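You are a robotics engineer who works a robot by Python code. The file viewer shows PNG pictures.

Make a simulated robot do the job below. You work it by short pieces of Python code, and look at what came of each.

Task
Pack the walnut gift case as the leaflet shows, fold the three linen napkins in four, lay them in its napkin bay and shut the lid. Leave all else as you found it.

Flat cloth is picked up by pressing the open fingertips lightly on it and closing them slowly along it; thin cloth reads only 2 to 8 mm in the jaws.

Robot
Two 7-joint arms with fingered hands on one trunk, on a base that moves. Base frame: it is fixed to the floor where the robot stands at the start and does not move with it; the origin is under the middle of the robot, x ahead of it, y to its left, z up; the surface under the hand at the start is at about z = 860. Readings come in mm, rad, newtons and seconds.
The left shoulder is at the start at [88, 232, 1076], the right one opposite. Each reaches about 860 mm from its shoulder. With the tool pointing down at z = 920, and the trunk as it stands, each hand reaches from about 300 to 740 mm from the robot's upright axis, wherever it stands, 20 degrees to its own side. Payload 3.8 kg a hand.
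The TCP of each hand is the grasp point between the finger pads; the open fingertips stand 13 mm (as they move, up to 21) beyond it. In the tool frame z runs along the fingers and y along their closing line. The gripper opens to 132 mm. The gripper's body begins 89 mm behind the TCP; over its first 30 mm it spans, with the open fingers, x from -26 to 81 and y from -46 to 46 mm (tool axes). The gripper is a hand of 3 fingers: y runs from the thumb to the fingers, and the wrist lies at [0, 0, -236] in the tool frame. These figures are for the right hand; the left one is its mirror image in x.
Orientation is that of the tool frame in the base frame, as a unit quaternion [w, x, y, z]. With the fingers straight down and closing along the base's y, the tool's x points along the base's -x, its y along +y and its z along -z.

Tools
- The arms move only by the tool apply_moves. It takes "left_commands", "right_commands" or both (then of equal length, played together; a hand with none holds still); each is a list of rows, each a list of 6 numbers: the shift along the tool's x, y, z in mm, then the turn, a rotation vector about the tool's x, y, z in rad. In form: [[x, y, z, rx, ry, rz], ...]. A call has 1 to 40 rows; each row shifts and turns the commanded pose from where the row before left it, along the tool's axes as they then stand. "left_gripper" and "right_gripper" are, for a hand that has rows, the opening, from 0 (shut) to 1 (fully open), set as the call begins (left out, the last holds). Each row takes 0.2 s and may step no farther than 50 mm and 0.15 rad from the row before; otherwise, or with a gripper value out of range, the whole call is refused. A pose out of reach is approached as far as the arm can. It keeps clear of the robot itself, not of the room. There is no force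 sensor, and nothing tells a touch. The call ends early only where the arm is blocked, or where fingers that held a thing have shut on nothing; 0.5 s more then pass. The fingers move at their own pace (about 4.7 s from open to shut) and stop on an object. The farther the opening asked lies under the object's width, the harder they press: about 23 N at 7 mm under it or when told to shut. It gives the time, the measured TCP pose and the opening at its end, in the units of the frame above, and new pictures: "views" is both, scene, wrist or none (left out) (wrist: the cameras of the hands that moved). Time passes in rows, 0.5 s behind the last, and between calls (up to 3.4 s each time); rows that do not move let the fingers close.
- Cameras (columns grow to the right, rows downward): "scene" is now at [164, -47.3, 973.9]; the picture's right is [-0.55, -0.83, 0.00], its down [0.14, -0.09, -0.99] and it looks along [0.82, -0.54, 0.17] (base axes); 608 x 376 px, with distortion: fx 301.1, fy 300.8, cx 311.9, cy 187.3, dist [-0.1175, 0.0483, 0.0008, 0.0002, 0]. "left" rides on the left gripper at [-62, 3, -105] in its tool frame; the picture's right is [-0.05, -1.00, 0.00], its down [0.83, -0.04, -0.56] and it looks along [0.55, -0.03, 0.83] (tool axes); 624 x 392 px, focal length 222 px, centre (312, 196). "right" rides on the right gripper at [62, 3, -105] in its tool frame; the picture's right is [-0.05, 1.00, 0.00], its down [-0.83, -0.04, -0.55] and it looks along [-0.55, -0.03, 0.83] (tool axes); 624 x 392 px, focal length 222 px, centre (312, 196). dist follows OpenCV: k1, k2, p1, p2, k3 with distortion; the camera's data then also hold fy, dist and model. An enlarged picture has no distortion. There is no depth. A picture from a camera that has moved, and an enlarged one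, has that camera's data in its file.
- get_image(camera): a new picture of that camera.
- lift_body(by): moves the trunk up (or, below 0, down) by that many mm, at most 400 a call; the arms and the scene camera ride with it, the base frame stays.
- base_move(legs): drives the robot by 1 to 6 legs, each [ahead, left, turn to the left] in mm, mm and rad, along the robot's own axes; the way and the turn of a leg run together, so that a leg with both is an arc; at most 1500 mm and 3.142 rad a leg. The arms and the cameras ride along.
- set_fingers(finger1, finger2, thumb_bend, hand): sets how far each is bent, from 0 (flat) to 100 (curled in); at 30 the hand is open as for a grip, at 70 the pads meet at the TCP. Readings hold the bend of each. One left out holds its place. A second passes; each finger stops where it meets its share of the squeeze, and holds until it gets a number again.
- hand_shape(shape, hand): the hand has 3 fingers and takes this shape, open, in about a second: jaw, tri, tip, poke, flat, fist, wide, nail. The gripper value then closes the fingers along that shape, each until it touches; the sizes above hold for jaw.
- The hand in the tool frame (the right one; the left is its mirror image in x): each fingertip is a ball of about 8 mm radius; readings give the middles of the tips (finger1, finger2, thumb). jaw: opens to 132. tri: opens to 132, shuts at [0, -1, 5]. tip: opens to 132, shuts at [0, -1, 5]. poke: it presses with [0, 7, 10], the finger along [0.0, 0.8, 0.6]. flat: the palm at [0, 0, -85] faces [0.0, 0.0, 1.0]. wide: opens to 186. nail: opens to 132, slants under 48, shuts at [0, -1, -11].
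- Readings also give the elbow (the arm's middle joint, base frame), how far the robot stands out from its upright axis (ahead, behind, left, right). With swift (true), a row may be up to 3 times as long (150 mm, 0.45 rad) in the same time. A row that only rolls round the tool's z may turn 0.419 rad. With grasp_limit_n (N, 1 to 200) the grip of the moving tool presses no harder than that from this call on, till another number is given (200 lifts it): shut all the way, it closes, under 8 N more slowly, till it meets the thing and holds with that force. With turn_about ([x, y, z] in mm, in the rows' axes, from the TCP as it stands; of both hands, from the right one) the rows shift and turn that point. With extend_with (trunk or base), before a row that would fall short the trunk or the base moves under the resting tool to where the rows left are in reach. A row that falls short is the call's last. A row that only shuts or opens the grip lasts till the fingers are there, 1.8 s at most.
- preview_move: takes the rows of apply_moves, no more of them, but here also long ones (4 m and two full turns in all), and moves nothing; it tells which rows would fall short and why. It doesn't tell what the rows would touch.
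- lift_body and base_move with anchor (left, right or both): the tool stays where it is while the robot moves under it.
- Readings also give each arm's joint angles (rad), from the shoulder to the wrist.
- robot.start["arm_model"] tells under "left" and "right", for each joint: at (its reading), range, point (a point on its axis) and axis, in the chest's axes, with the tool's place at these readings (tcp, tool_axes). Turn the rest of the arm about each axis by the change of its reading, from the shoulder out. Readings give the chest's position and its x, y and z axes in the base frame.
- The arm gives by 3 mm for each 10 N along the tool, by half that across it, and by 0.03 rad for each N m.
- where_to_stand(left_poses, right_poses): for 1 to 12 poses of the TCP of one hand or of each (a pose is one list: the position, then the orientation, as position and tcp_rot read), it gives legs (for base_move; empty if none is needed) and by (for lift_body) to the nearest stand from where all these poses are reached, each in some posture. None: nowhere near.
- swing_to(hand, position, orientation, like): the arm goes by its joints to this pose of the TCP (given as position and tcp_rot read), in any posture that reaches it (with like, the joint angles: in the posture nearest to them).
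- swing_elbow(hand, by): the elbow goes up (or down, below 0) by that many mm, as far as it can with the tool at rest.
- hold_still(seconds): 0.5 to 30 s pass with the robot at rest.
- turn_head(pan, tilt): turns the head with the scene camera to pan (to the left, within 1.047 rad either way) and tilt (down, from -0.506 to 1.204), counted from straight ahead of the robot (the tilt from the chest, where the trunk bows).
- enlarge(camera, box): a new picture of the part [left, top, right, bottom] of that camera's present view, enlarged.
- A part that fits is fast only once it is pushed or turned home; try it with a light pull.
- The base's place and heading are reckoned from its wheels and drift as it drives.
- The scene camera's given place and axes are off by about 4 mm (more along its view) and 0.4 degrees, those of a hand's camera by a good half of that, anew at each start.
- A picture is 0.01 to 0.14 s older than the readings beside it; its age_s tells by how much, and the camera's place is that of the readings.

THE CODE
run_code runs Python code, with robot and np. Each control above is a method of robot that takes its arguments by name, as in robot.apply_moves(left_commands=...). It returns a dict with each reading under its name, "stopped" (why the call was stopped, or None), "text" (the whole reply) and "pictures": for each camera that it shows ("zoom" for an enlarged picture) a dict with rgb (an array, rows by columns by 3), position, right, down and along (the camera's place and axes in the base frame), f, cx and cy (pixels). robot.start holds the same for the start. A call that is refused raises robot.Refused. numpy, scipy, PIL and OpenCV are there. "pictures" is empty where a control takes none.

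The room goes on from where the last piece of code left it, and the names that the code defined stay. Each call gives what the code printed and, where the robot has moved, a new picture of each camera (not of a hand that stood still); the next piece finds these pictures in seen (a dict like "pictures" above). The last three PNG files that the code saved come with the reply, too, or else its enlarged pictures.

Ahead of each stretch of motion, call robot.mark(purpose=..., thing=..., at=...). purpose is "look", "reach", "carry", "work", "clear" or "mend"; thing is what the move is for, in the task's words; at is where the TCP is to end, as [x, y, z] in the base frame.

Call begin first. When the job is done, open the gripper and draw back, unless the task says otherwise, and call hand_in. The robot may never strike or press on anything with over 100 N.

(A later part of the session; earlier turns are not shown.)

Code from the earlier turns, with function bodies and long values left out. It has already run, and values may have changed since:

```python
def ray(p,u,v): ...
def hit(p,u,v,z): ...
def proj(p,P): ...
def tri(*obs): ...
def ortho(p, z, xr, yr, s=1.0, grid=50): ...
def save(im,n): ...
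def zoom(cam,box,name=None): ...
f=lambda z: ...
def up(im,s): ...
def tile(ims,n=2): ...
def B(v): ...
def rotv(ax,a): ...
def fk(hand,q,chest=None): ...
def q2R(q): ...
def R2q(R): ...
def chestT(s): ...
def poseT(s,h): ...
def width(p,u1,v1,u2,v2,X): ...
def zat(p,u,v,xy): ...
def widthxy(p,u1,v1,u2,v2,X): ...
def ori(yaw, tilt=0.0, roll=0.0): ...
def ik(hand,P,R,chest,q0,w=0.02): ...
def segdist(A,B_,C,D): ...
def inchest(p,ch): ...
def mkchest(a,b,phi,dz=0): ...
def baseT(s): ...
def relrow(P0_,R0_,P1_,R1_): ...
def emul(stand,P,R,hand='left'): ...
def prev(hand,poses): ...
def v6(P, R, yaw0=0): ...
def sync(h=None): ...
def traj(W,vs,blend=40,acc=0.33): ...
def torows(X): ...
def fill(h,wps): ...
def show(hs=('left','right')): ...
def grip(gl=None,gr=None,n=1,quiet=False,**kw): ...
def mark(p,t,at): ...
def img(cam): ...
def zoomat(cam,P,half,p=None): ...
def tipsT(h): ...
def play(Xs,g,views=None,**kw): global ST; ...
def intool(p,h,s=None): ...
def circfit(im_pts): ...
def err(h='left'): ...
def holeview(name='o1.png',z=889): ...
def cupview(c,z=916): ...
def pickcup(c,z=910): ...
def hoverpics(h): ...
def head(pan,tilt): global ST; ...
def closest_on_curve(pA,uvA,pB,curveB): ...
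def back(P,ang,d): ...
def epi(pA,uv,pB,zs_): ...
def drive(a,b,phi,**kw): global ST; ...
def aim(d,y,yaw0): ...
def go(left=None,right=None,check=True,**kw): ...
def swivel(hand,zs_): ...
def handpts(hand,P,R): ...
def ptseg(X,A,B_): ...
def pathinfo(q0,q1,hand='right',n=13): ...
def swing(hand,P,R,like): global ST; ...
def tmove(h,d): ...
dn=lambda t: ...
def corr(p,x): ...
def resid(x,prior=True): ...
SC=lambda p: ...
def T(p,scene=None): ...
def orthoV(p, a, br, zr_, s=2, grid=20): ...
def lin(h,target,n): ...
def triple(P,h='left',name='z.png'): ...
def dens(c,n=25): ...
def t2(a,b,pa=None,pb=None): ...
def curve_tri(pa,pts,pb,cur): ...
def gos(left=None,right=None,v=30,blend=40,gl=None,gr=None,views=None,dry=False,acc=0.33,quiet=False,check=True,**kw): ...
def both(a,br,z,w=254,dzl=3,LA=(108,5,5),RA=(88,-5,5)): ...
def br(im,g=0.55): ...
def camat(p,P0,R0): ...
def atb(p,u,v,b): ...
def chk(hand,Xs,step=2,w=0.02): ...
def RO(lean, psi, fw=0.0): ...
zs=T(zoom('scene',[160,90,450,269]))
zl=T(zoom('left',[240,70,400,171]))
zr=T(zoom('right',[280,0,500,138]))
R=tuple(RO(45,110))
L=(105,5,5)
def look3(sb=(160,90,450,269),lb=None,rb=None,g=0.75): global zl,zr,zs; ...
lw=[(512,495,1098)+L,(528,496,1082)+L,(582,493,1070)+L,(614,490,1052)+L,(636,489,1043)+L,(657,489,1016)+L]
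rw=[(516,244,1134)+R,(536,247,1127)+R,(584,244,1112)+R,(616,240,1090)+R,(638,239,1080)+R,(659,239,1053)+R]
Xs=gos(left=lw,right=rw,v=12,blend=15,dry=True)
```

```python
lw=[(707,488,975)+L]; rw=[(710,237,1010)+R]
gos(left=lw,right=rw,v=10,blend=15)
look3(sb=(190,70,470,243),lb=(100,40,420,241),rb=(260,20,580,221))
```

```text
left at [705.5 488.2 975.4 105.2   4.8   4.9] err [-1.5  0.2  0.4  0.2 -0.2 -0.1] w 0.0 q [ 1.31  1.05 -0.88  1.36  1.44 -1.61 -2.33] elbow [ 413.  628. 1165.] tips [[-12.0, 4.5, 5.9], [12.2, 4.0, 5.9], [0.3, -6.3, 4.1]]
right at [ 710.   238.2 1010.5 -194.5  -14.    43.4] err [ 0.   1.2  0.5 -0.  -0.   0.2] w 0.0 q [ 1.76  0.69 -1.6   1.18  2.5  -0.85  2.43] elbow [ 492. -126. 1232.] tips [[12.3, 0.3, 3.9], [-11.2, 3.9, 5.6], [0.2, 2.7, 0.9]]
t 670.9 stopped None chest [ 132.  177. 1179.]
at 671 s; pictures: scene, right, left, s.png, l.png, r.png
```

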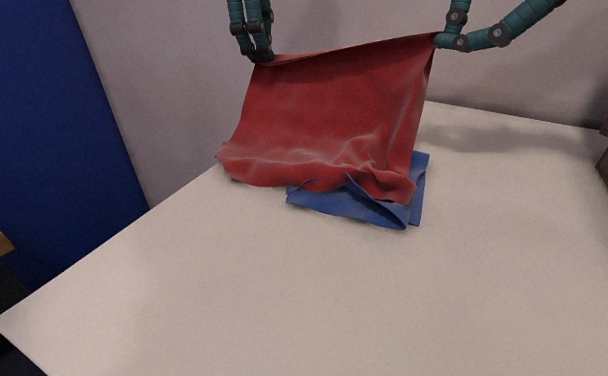

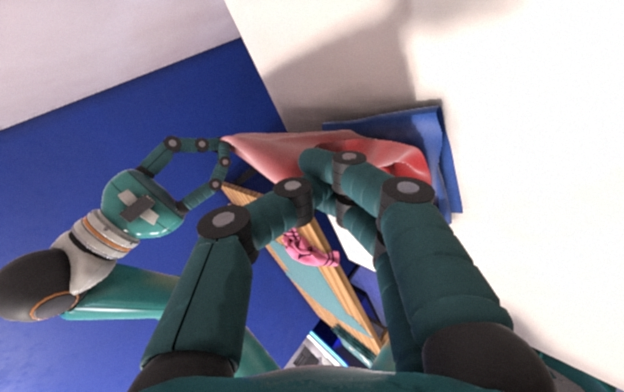

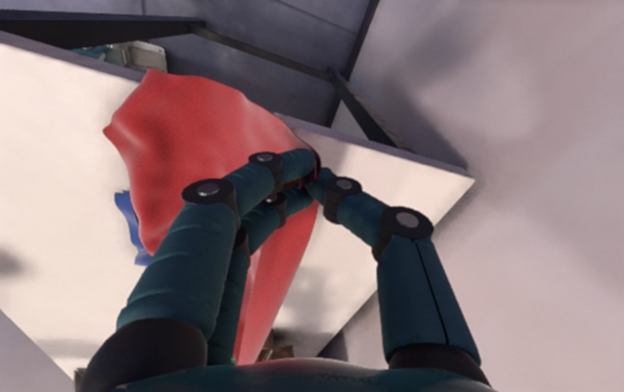

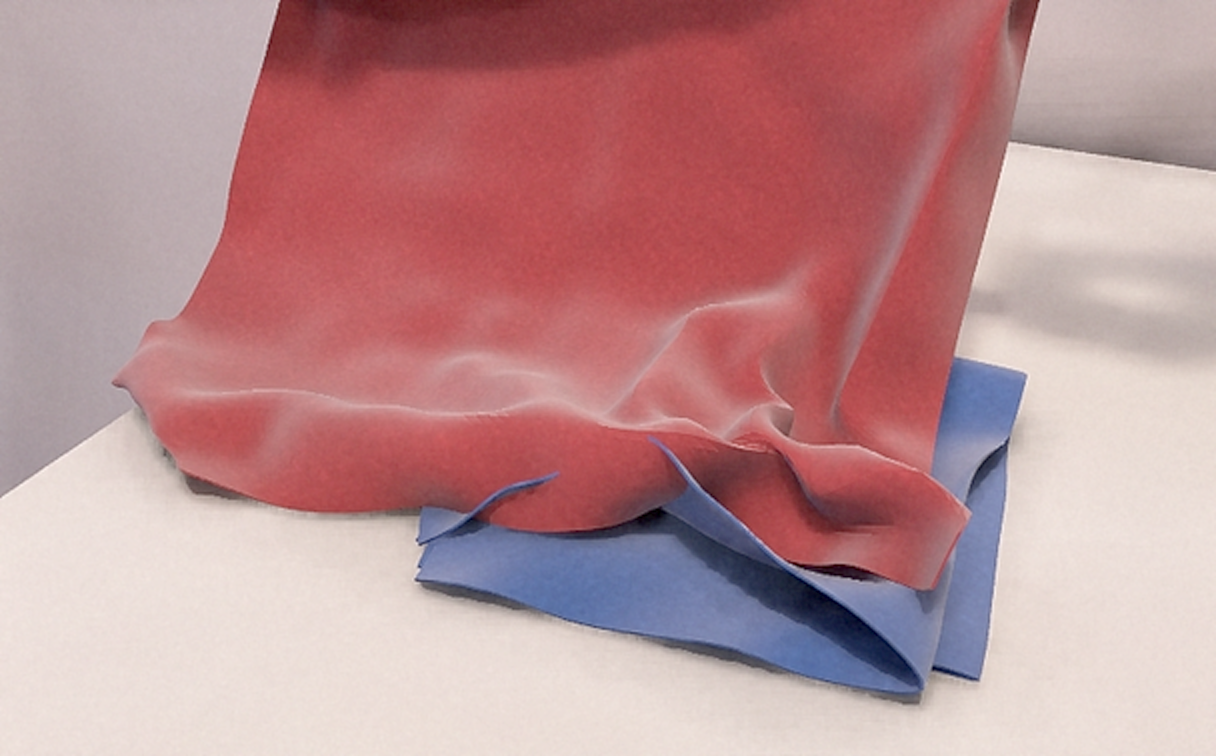

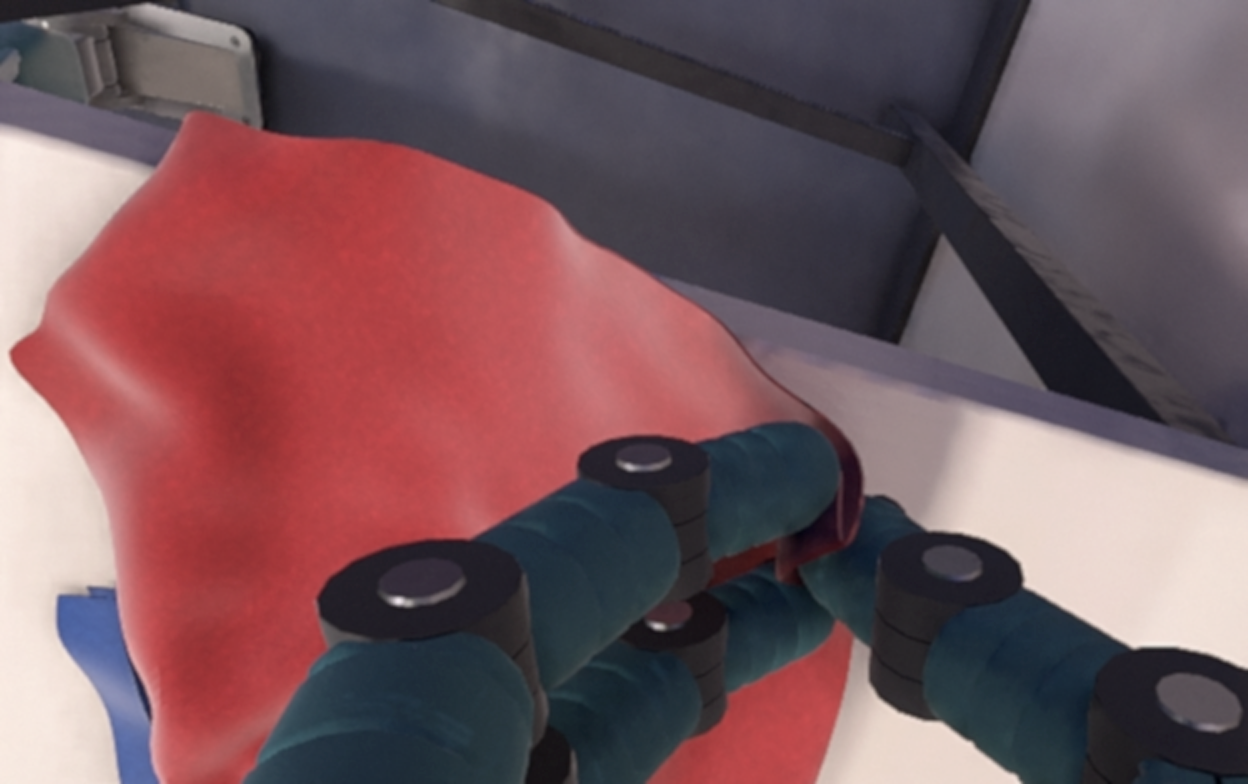

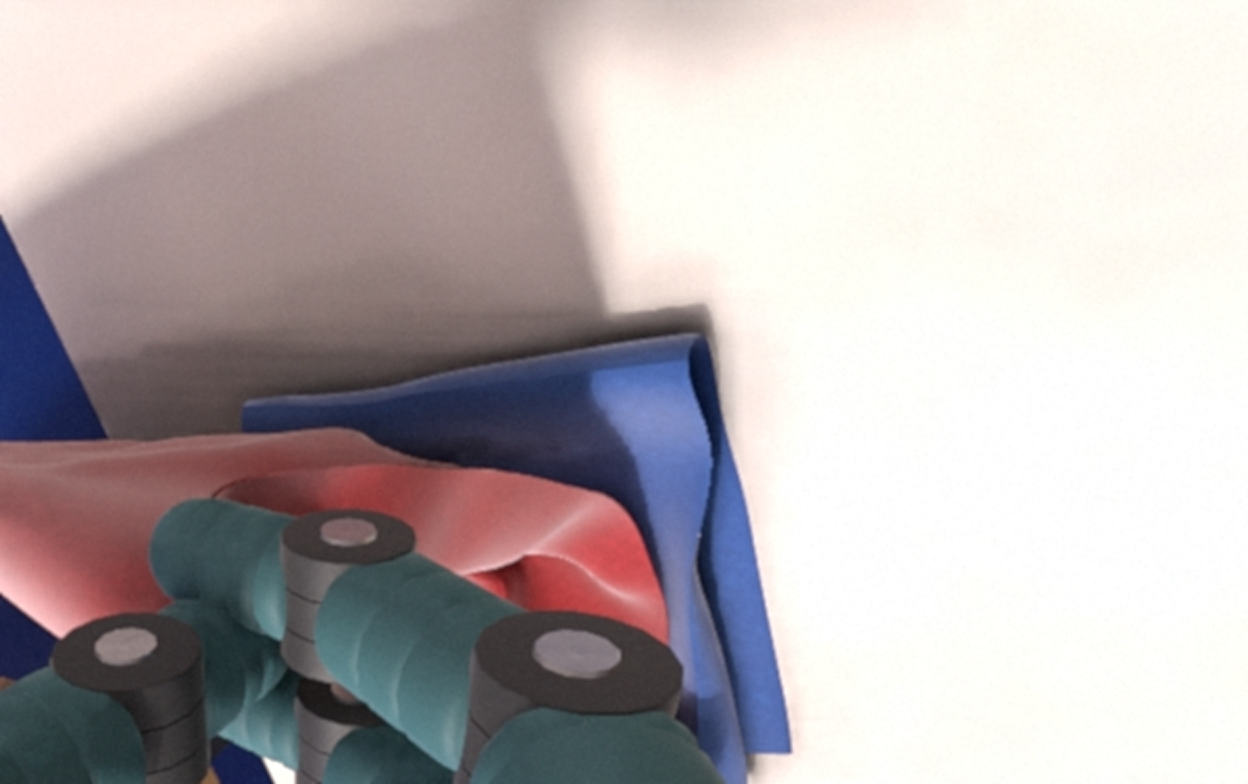

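```python
print('P',t2((420,542),(90,587),zs,zl),'blue corner',t2((418,580),(58,596),zs,zl))
print('bend',t2((185,475),(12,355),zs,zl),'side',t2((113,382),(192,113),zs,zl))
cl=[(860,470),(810,405),(720,320),(650,272),(585,235),(550,203),(480,175),(400,145),(300,135),(192,113)]
curve_tri(zs,[(277,5),(250,120),(225,228),(200,285),(175,320),(150,325)],zl,cl)
cr=[(215,495),(270,476),(380,465),(500,468),(600,492),(640,540),(668,630)]
curve_tri(zs,[(1038,5),(1005,150),(970,280),(948,380),(935,440),(932,478)],zr,cr)
ch=[(12,355),(60,415),(100,490),(120,590),(150,700),(160,780)]
curve_tri(zs,[(230,495),(300,511),(400,511),(490,520),(560,530)],zl,ch)
print('B',[hit(zs,935/2,590/2,z).round(0) for z in (868,873,880)],[hit(zs,970/2,512/2,z).round(0) for z in (880,890)])
print('blue',[hit(zr,u/2,v/2,872).round(0) for u,v in [(245,402),(697,336),(790,750)]])
```

```text
P (array([544.75, 357.94, 867.21]), [0.5, 0.5]) blue corner (array([534.33, 351.35, 865.06]), [1.6, 1.6])
bend (array([540.33, 428.02, 870.08]), [1.5, 1.5]) side (array([579.22, 489.75, 863.8 ]), [1.3, 1.3])
(277, 5) [699. 502. 950.] 0.2
(250, 120) [676. 502. 916.] 0.2
(225, 228) [652. 500. 886.] 0.1
(200, 285) [632. 497. 873.] 0.1
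(175, 320) [615. 495. 868.] 0.1
(150, 325) [602. 494. 873.] 0.0
(1038, 5) [714. 254. 972.] 0.1
(1005, 150) [696. 253. 937.] 0.4
(970, 280) [676. 253. 906.] 0.3
(948, 380) [659. 251. 883.] 0.3
(935, 440) [643. 250. 872.] 0.1
(932, 478) [628. 247. 869.] 0.1
(230, 495) [542. 417. 865.] 0.2
(300, 511) [547. 397. 863.] 0.3
(400, 511) [553. 369. 868.] 0.4
(490, 520) [556. 344. 871.] 0.6
(560, 530) [558. 325. 873.] 0.1
B [array([581., 236., 868.]), array([575., 236., 873.]), array([565., 235., 880.])] [array([600., 234., 880.]), array([584., 233., 890.])]
blue [array([686., 370., 872.]), array([689., 228., 872.]), array([572., 215., 872.])]
at 671 s; pictures: none, as the robot has not moved
```

```python
R2=tuple(RO(40,110)); R3=tuple(RO(34,110))
lw=[(700,488,952)+L,(666,488,942)+L,(628,488,924)+L,(600,488,903)+L]
rw=[(706,237,985)+R,(668,237,973)+R,(622,237,951)+R2,(585,237,924)+R3]
Xs=gos(left=lw,right=rw,v=12,blend=20,dry=True); chk('right',Xs['right'],3); chk('left',Xs['left'],6)
print(np.linalg.norm(Xs['left'][:,:3]-Xs['right'][:,:3],axis=1).round(0))
```

```text
14 rows: every row is in reach
left 
[ 710.  237. 1010. -194.  -14.   43.] [ 1.76  0.69 -1.6   1.19  2.5  -0.85  2.43] 0.0 elbow [ 492. -128. 1232.] leaf 173
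[ 696.  237.  983. -194.  -14.   43.] [ 1.73  0.71 -1.62  1.26  2.48 -0.77  2.43] 0.0 elbow [ 491. -136. 1223.] leaf 160
[ 663.  237.  970. -195.  -14.   42.] [ 1.75  0.76 -1.68  1.44  2.44 -0.66  2.51] 0.0 elbow [ 486. -150. 1232.] leaf 156
[ 631.  237.  955. -195.  -13.   39.] [ 1.82  0.78 -1.78  1.58  2.38 -0.56  2.63] 0.0 elbow [ 484. -150. 1252.] leaf 170
[ 600.  237.  935. -196.  -12.   35.] [ 1.91  0.75 -1.91  1.69  2.32 -0.46  2.76] 0.0 elbow [ 483. -135. 1274.] leaf 197
[ 585.  237.  924. -197.  -11.   32.] [ 1.96  0.72 -1.98  1.74  2.29 -0.41  2.83] 0.0 elbow [ 483. -122. 1286.] leaf 215
[707. 488. 975. 105.   5.   5.] [ 1.31  1.05 -0.88  1.36  1.45 -1.61 -2.34] 0.0 elbow [ 414.  628. 1165.] leaf 783
[662. 488. 940. 105.   5.   5.] [ 1.18  1.15 -0.87  1.59  1.44 -1.54 -2.23] 0.0 elbow [ 382.  658. 1151.] leaf 774
[612. 488. 912. 105.   5.   5.] [ 1.05  1.25 -0.86  1.81  1.43 -1.46 -2.13] 0.0 elbow [ 348.  683. 1146.] leaf 767
[600. 488. 903. 105.   5.   5.] [ 1.02  1.27 -0.86  1.86  1.42 -1.44 -2.11] 0.0 elbow [ 340.  688. 1145.] leaf 766
[253. 253. 253. 253. 253. 253. 253. 253. 253. 253. 252. 252. 252. 252. 252.]
at 671 s; pictures: scene
```

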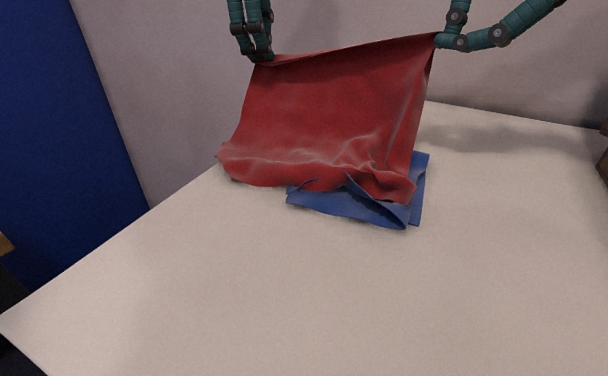

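```python
mark('work','red napkin, first fold',(585,237,924))
gos(left=lw,right=rw,v=12,blend=20)
look3(sb=(190,90,470,263),lb=(160,40,480,241),rb=(160,0,560,251))
```

```text
left at [598.2 488.2 902.6 105.2   4.7   5. ] err [-1.8  0.2 -0.4  0.2 -0.3  0. ] w 0.0 q [ 1.01  1.26 -0.85  1.86  1.41 -1.45 -2.1 ] elbow [ 340.  688. 1143.] tips [[-12.0, 4.5, 5.9], [12.2, 4.0, 5.9], [0.3, -6.3, 4.1]]
right at [ 585.8  238.   924.4 -197.1  -11.2   32.6] err [ 0.8  1.   0.4 -0.3 -0.2  0.3] w 0.0 q [ 1.95  0.72 -1.97  1.74  2.27 -0.42  2.84] elbow [ 483. -123. 1284.] tips [[12.3, 0.3, 3.9], [-11.2, 3.9, 5.6], [0.2, 2.7, 0.9]]
t 674.1 stopped None chest [ 132.  177. 1179.]
at 674 s; pictures: scene, right, left, s.png, l.png, r.png
```

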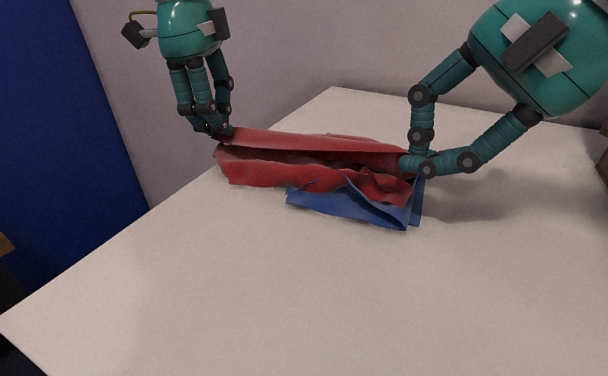

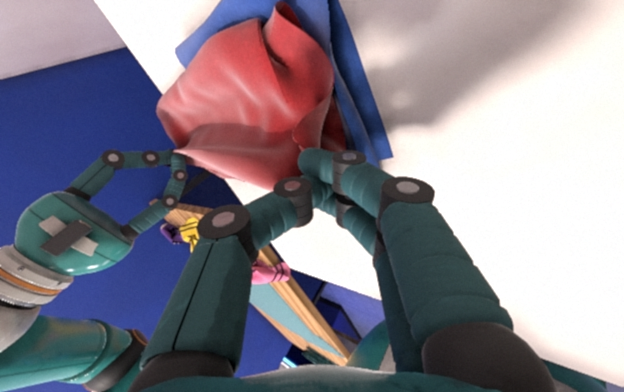

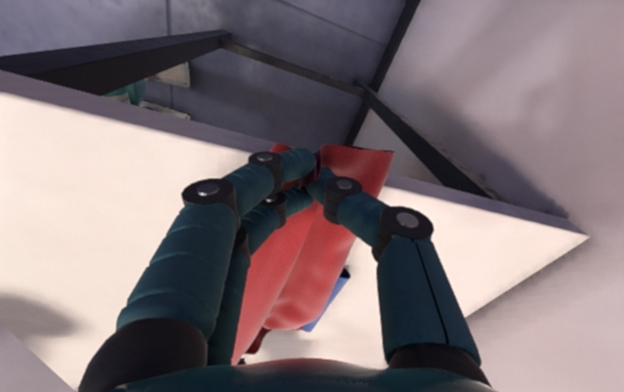

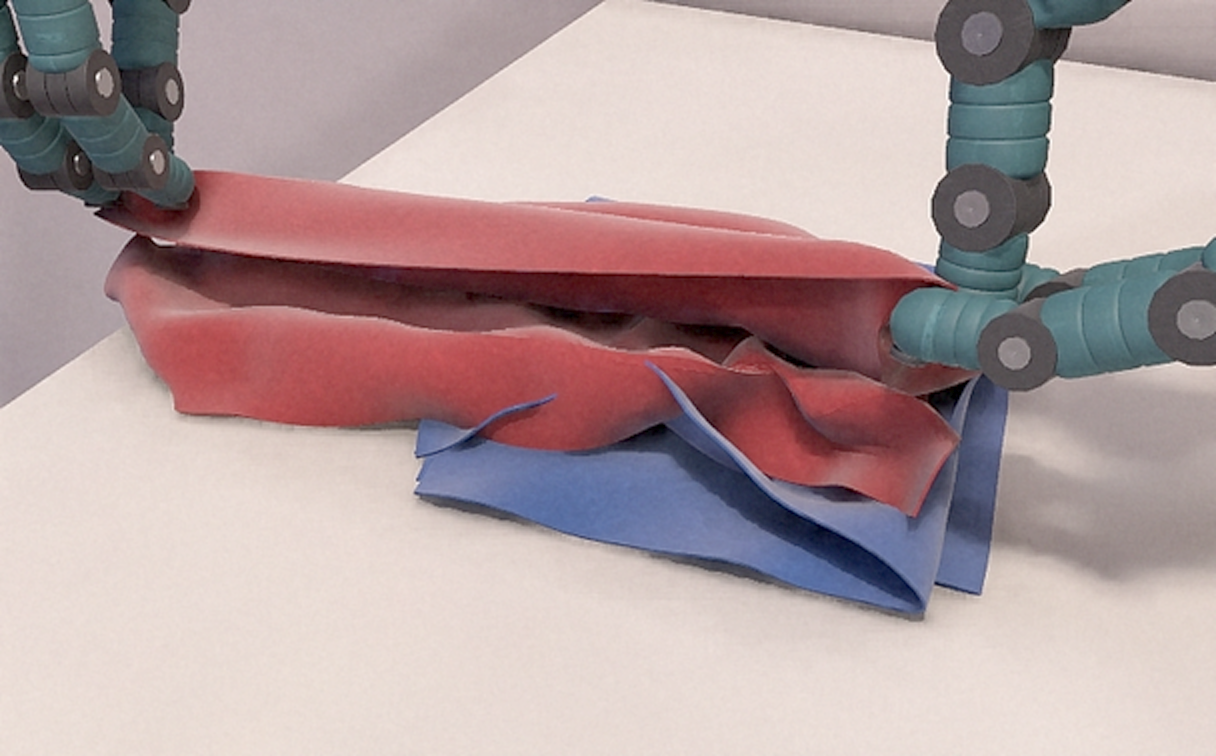

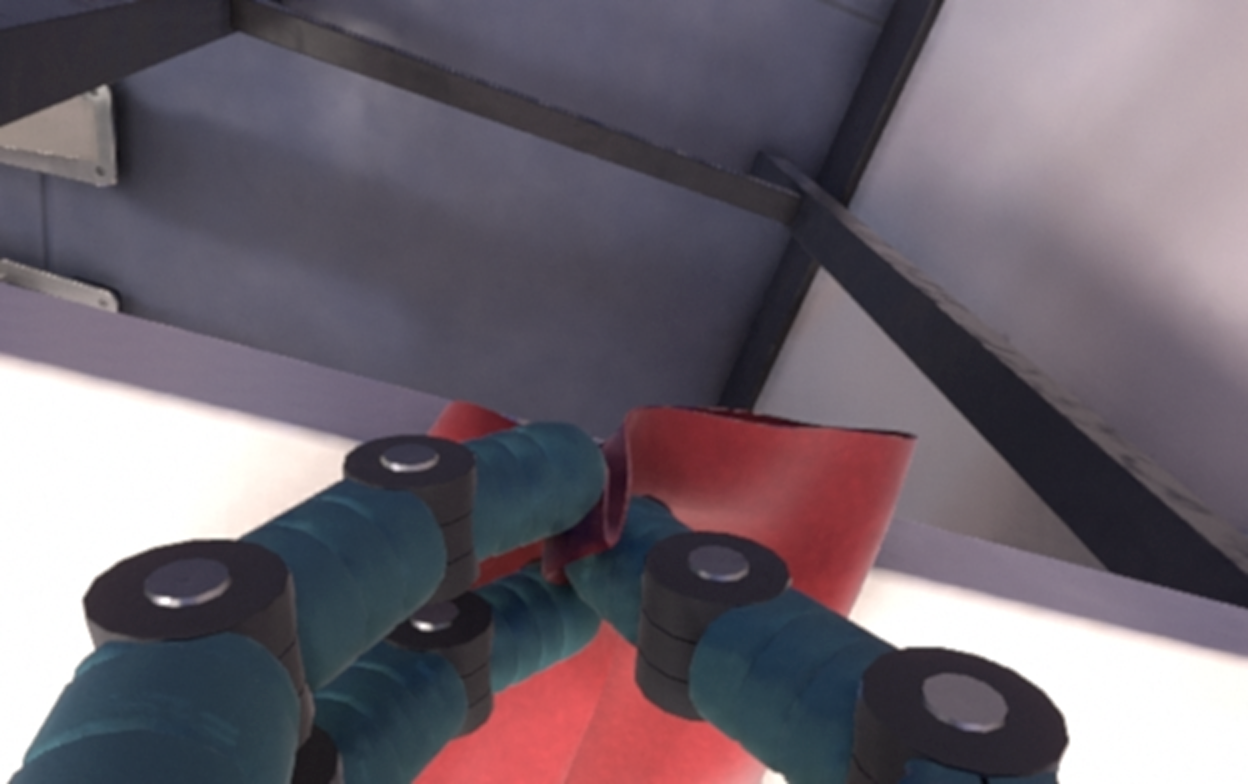

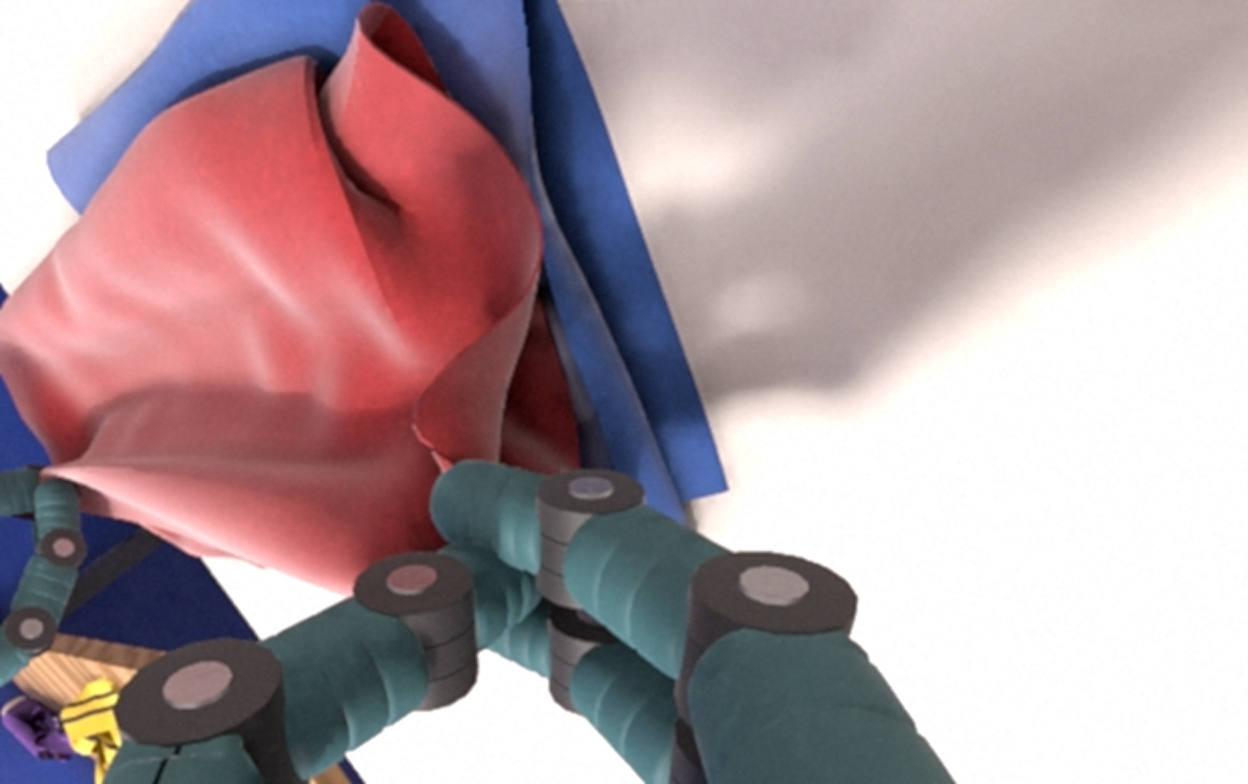

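```python
pl=img('left'); pr=img('right'); ps=img('scene')
print('left fold end',[hit(zl,915/2,437/2,z).round(0) for z in (865,875,885)])
print('right fold end',[hit(zr,375/2,5/2,z).round(0) for z in (880,890,900)],'pleat',[hit(zr,308/2,58/2,z).round(0) for z in (880,890,900)])
print('fold mid',[hit(zr,160/2,115/2,z).round(0) for z in (880,890,900)],'side',[hit(zr,540/2,230/2,z).round(0) for z in (880,890,900)])
print(tri((pl,265,328),(pr,160+308/2*400/624,58/2*400/624)), tri((pl,250,352),(pr,160+375/2*400/624,5/2*400/624)))
o1=ortho(pl,885,(500,720),(180,540),2.5); o2=ortho(pr,885,(500,720),(180,540),2.5)
save(tile([br(o1,0.9),br(o2,0.9)],1),'o.png')
```

```text
left fold end [array([658., 507., 865.]), array([652., 511., 875.]), array([645., 514., 885.])]
right fold end [array([667., 247., 880.]), array([665., 239., 890.]), array([663., 231., 900.])] pleat [array([667., 264., 880.]), array([665., 255., 890.]), array([663., 246., 900.])]
fold mid [array([676., 310., 880.]), array([673., 297., 890.]), array([670., 284., 900.])] side [array([628., 231., 880.]), array([629., 225., 890.]), array([631., 218., 900.])]
(array([642.05, 250.66, 887.54]), [23.4, 23.4]) (array([634.24, 221.49, 905.24]), [27.4, 27.4])
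at 674 s; pictures: o.png
```

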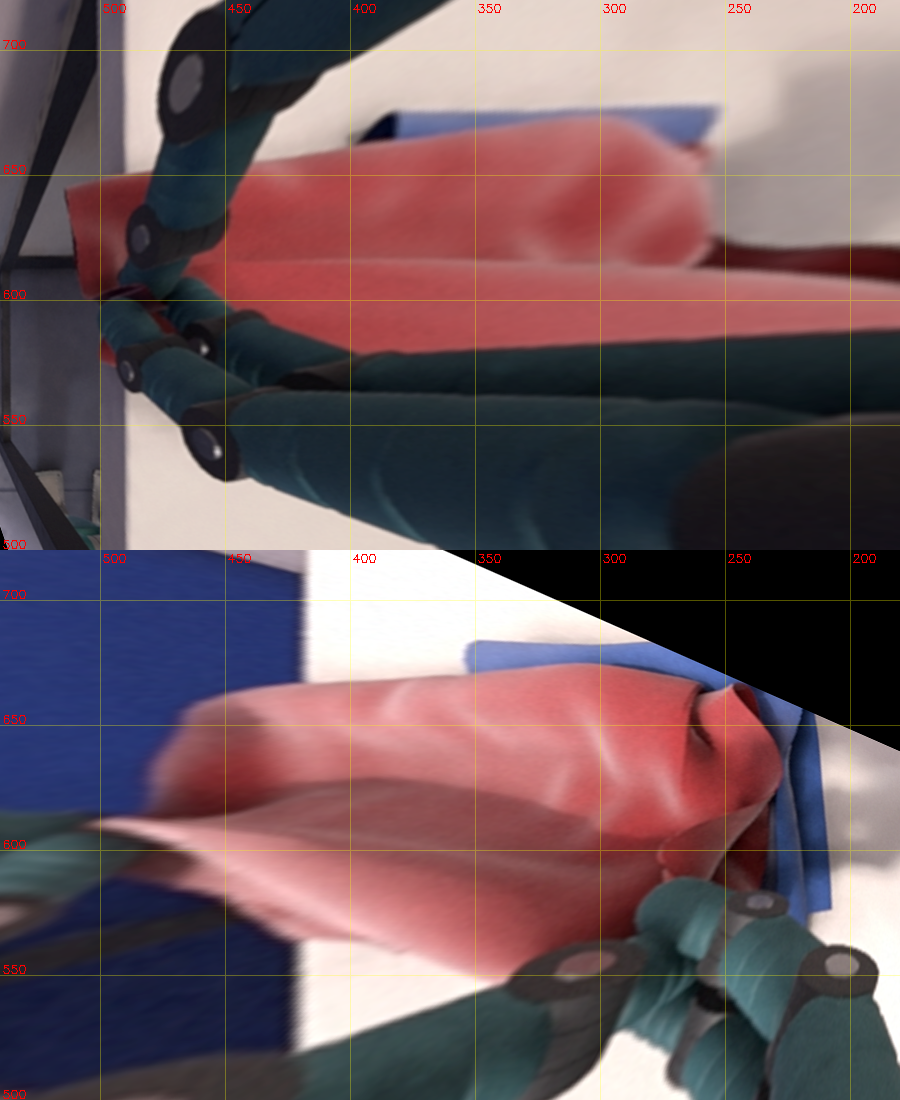

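```python
lw=[(592,487,889)+L]; rw=[(560,235,904)+R3]
Xs=gos(left=lw,right=rw,v=8,blend=10,dry=True); chk('right',Xs['right'],3)
mark('work','red napkin, first fold',(560,235,904))
gos(left=lw,right=rw,v=8,blend=10)
look3(sb=(190,90,470,263),lb=(160,60,480,261),rb=(120,0,520,251))
```

```text
5 rows: every row is in reach
left 
[ 585.  237.  924. -197.  -11.   32.] [ 1.95  0.72 -1.97  1.74  2.27 -0.42  2.84] 0.0 elbow [ 483. -123. 1285.] leaf 213
[ 570.  236.  912. -197.  -11.   32.] [ 1.97  0.7  -2.02  1.79  2.24 -0.35  2.88] 0.0 elbow [ 483. -118. 1288.] leaf 218
[ 560.  235.  904. -197.  -11.   32.] [ 1.98  0.69 -2.06  1.83  2.23 -0.3   2.9 ] 0.0 elbow [ 483. -114. 1291.] leaf 222
left at [589.9 487.1 888.1 105.2   4.7   5. ] err [-2.1  0.1 -0.9  0.2 -0.3  0. ] w 0.0 q [ 0.98  1.27 -0.86  1.89  1.39 -1.42 -2.08] elbow [ 334.  691. 1138.] tips [[-12.0, 4.5, 5.9], [12.2, 4.0, 5.9], [0.3, -6.3, 4.1]]
right at [ 561.4  236.6  904.1 -197.2  -11.2   32.6] err [ 1.4  1.6  0.1 -0.4 -0.2  0.3] w 0.0 q [ 2.    0.68 -2.09  1.82  2.31 -0.27  2.84] elbow [ 482. -109. 1295.] tips [[12.3, 0.3, 3.9], [-11.2, 3.9, 5.6], [0.2, 2.7, 0.9]]
t 675.5 stopped None chest [ 131.  177. 1179.]
at 676 s; pictures: scene, right, left, s.png, l.png, r.png
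```

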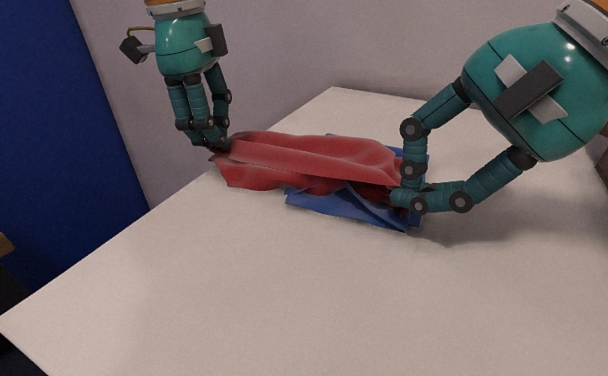

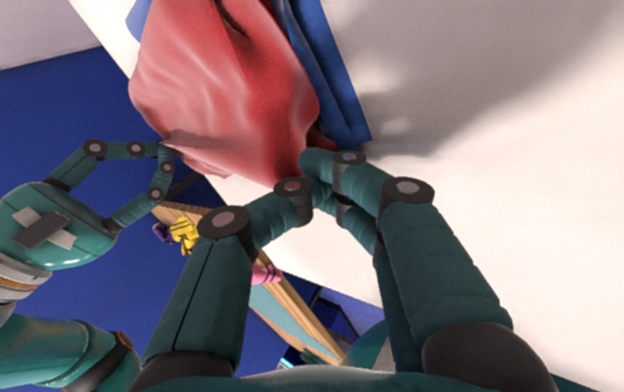

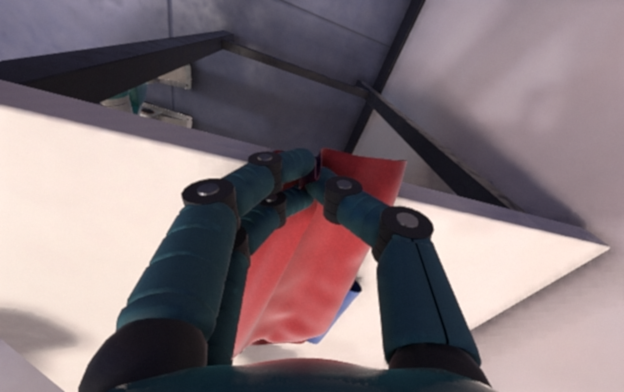

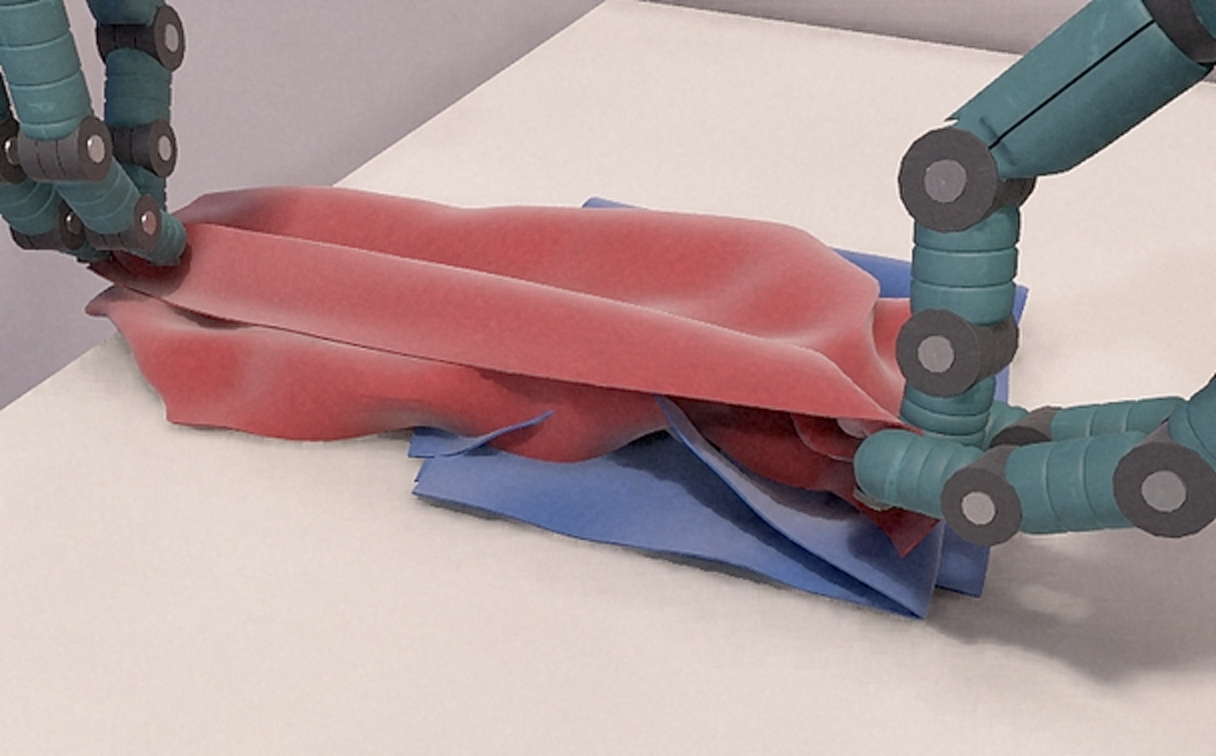

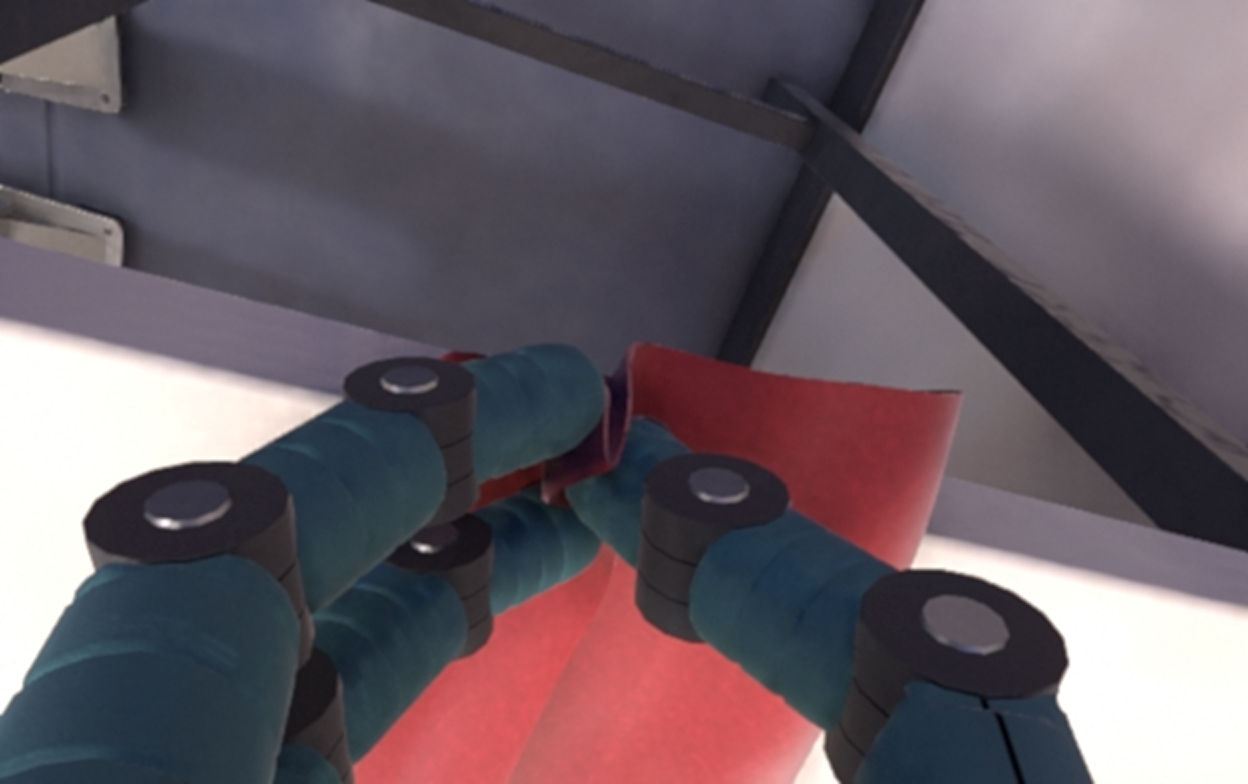

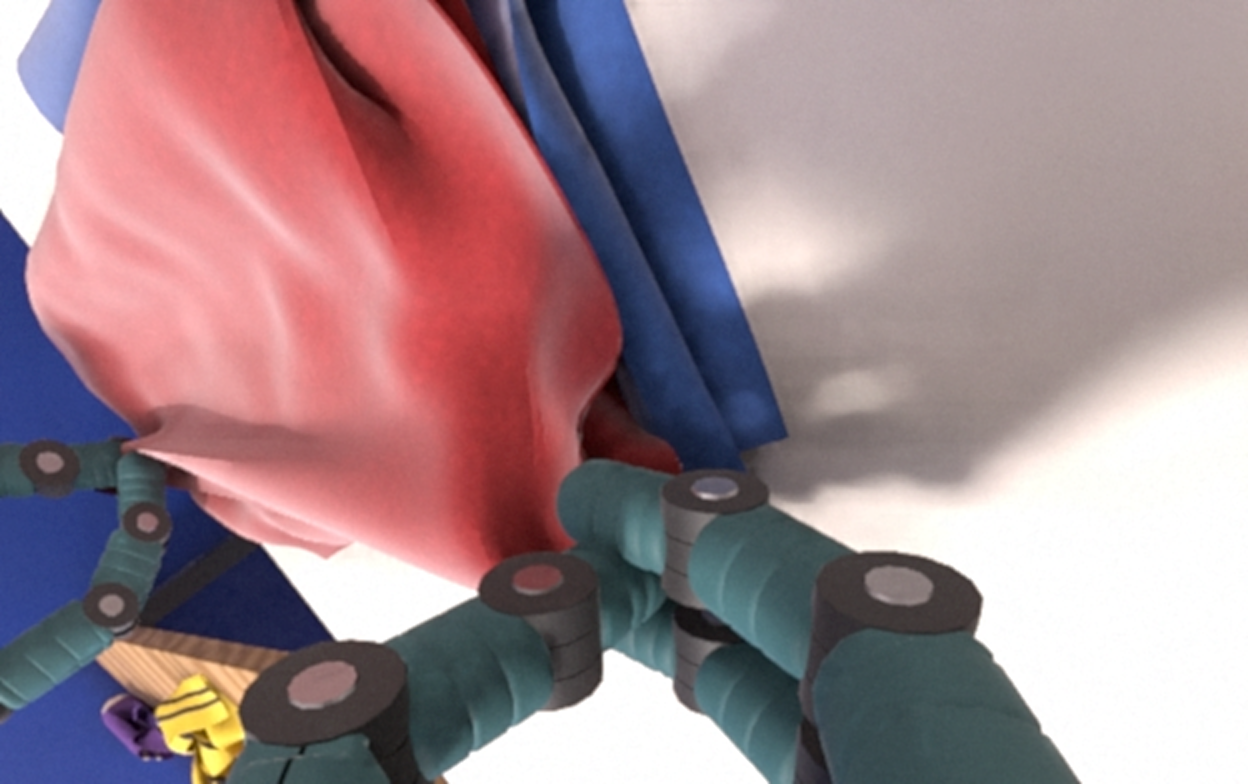

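```python
mark('clear','red napkin',(556,200,950))
play({'left':lin('left',(576,487,896)+L,6),'right':lin('right',(556,229,914)+R3,6)},{'left':38,'right':30})
gos(left=[(574,492,915)+L,(580,505,950,125,3,-5)],right=[(556,212,926)+R3,(565,195,960)+R3],v=14,blend=15)
look3(sb=(190,90,470,263),lb=(130,90,490,316),rb=(120,0,520,251))
```

```text
left at [578.  505.5 949.8 124.8   3.1  -5.2] err [-2.   0.5 -0.2 -0.2  0.1 -0.2] w 39.2 q [ 1.09  1.32 -0.82  1.78  1.63 -1.61 -1.85] elbow [ 339.  692. 1168.] tips [[-11.4, 26.7, 5.9], [12.1, 27.7, 5.3], [0.9, -27.4, 3.9]]
right at [ 565.5  196.8  959.9 -197.1  -11.2   32.6] err [ 0.5  1.8 -0.1 -0.3 -0.2  0.3] w 30.7 q [ 2.06  0.87 -2.03  1.9   2.34 -0.41  2.79] elbow [ 459. -161. 1322.] tips [[11.6, 24.1, 4.7], [-12.1, 22.7, 5.6], [0.1, -23.9, 4.0]]
t 679.3 stopped None chest [ 131.  177. 1179.]
at 679 s; pictures: scene, right, left, s.png, l.png, r.png
```

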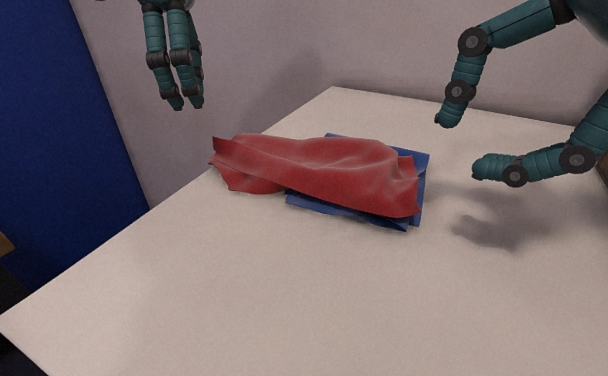

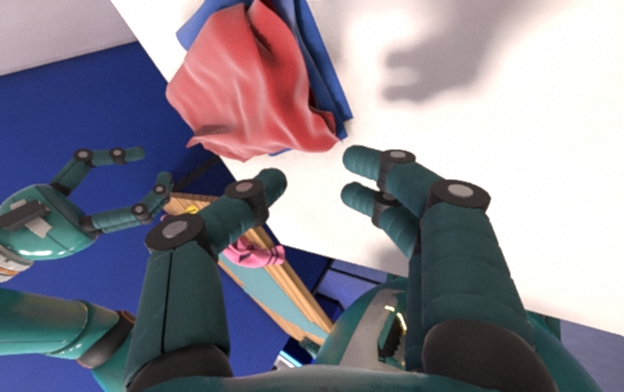

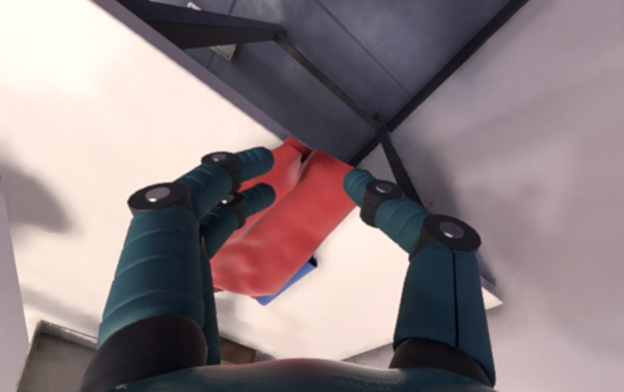

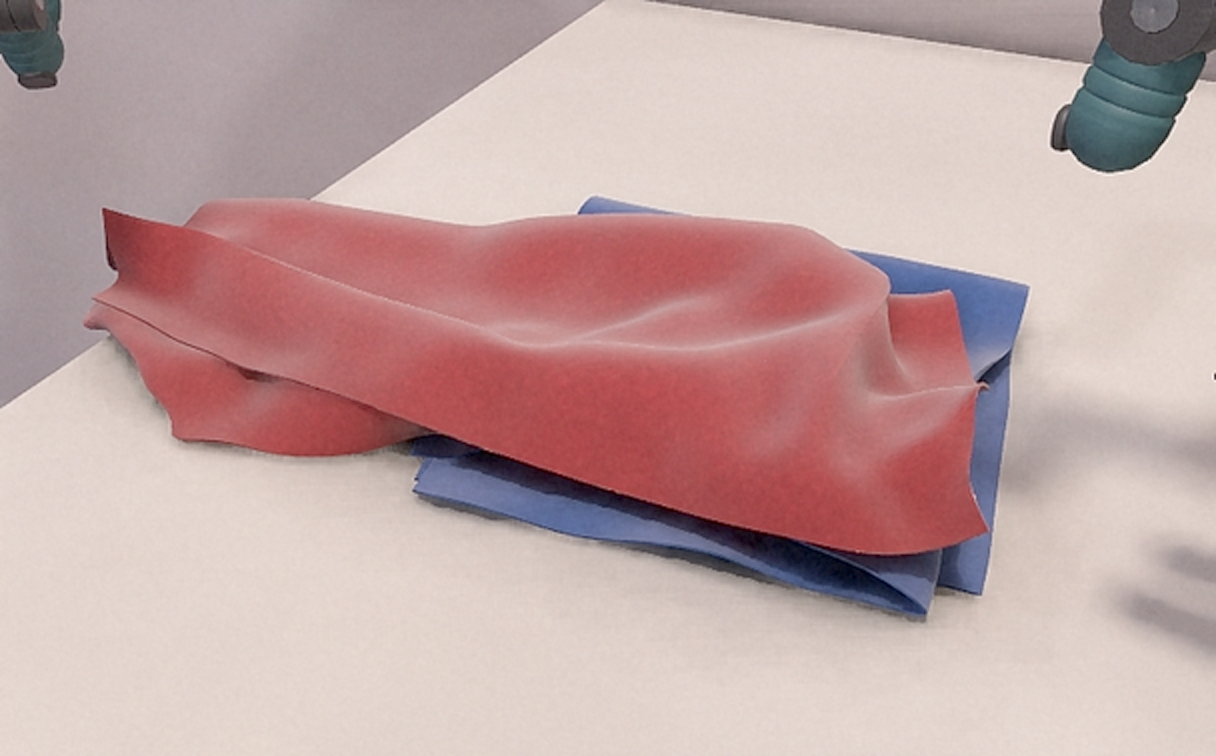

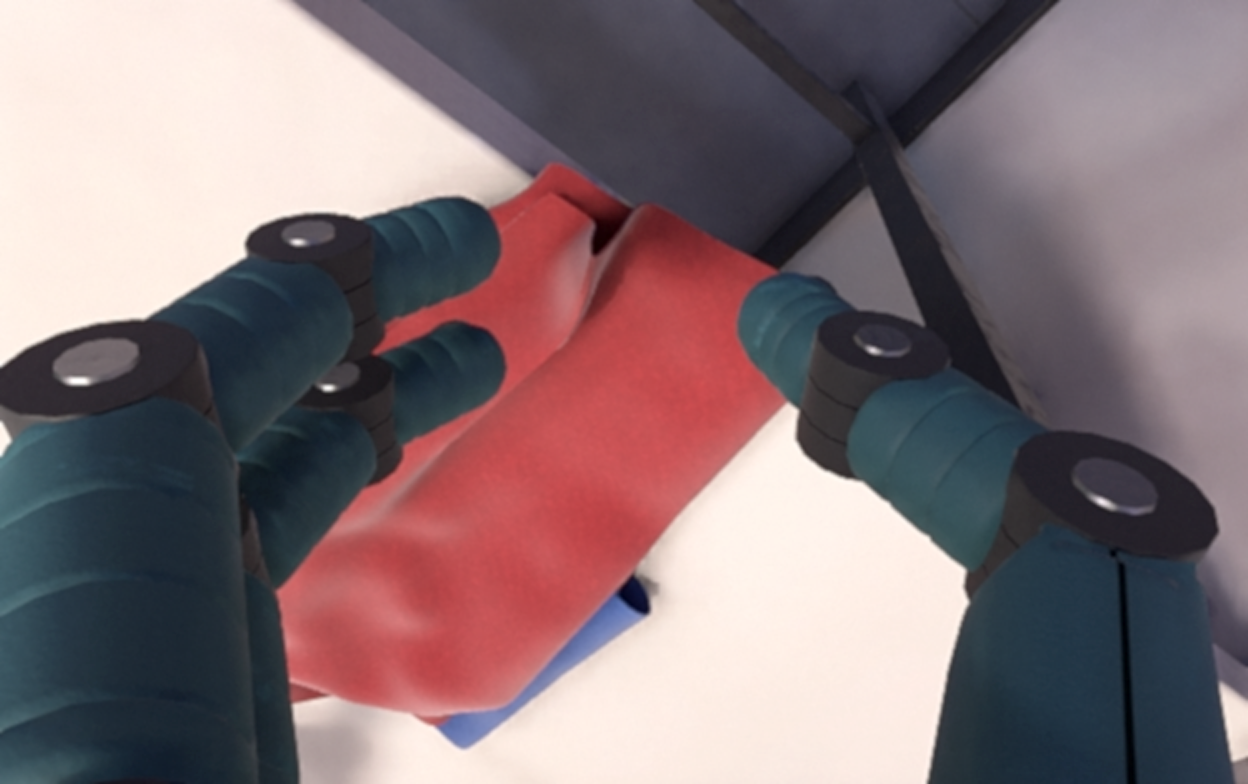

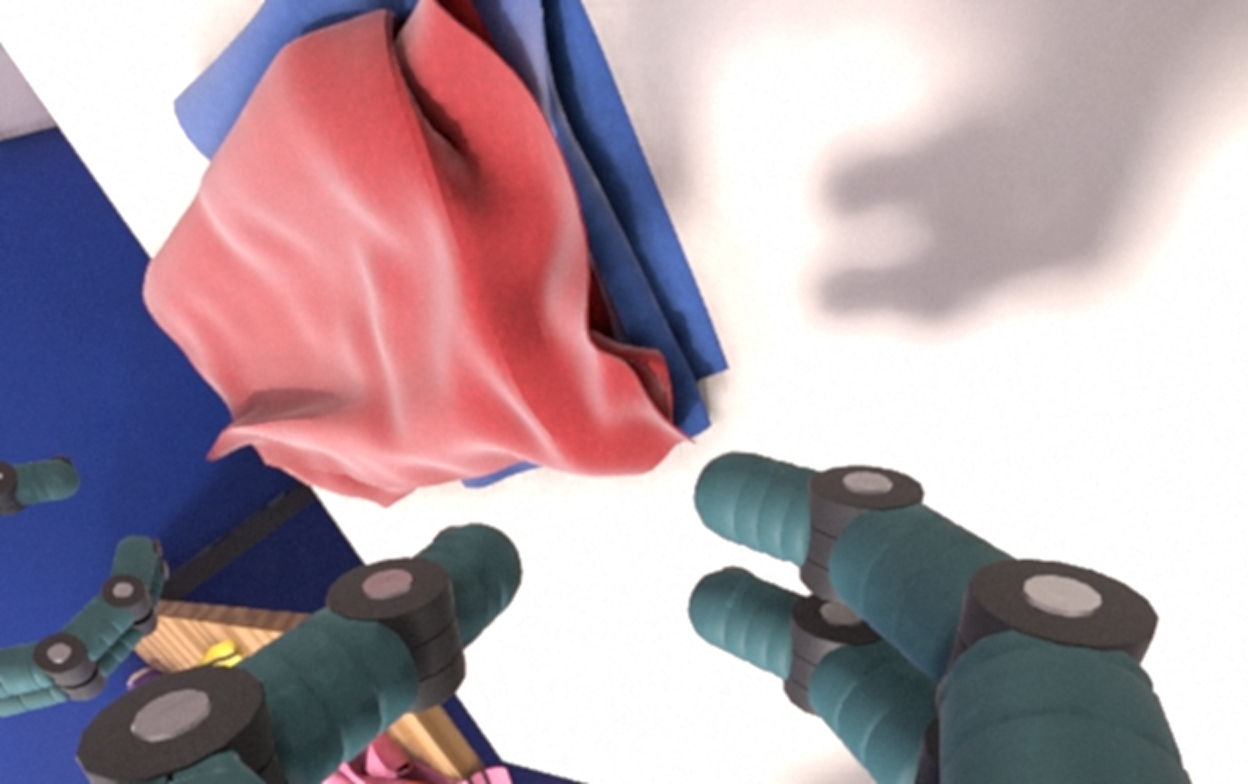

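```python
print('D tip',t2((93,298),(552,194),zs,zl),'ridge top',t2((104,209),(594,224),zs,zl), t2((104,209),(210,458),zs,zr))
print('lower side',t2((84,322),(553,164),zs,zl),'valley',t2((113,268),(650,204),zs,zl))
print('bend',t2((174,436),(387,505),zs,zr))
print('A',t2((988,530),(694,441),zs,zr),'right side',t2((985,386),(590,335),zs,zr),'fold end',t2((950,291),(425,0),zs,zr),'pleat',t2((888,280),(388,12),zs,zr))
print('blue spine l',t2((588,197),(177,103),zs,zr),t2((588,197),(648,610),zs,zl),'r',t2((1028,287),(463,746),zs,zl))
pl=img('left'); pr=img('right'); ps=img('scene')
o1=ortho(zl,875,(500,720),(180,540),2.5); o2=ortho(zr,882,(500,720),(180,540),2.5)
save(tile([br(o1,0.9),br(o2,0.9)],1),'o.png')
z1=T(zoom('scene',[200,115,290,200])); save(br(up(z1['rgb'],2),0.7),'s.png')
z2=T(zoom('left',[265,125,365,188])); save(br(up(z2['rgb'],2),0.7),'l.png')
```

```text
D tip (array([564.21, 481.45, 872.81]), [1.2, 1.2]) ridge top (array([577.07, 488.2 , 892.41]), [3.0, 3.0]) (array([582.38, 489.76, 890.71]), [0.8, 0.8])
lower side (array([560.98, 484.48, 865.18]), [0.9, 0.9]) valley (array([585.54, 493.68, 869.59]), [1.0, 1.0])
bend (array([529.44, 425.62, 859.39]), [1.8, 1.8])
A (array([553.16, 221.79, 885.09]), [1.2, 1.2]) right side (array([589.77, 231.31, 896.87]), [1.2, 1.2]) fold end (array([663.23, 251.18, 880.24]), [0.6, 0.6]) pleat (array([667.95, 268.74, 875.92]), [1.9, 1.9])
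blue spine l (array([689.13, 375.75, 871.61]), [1.9, 1.9]) (array([681.68, 372.75, 878.09]), [0.8, 0.8]) r (array([684.47, 232.06, 876.98]), [0.9, 0.9])
at 679 s; pictures: o.png, s.png, l.png
```

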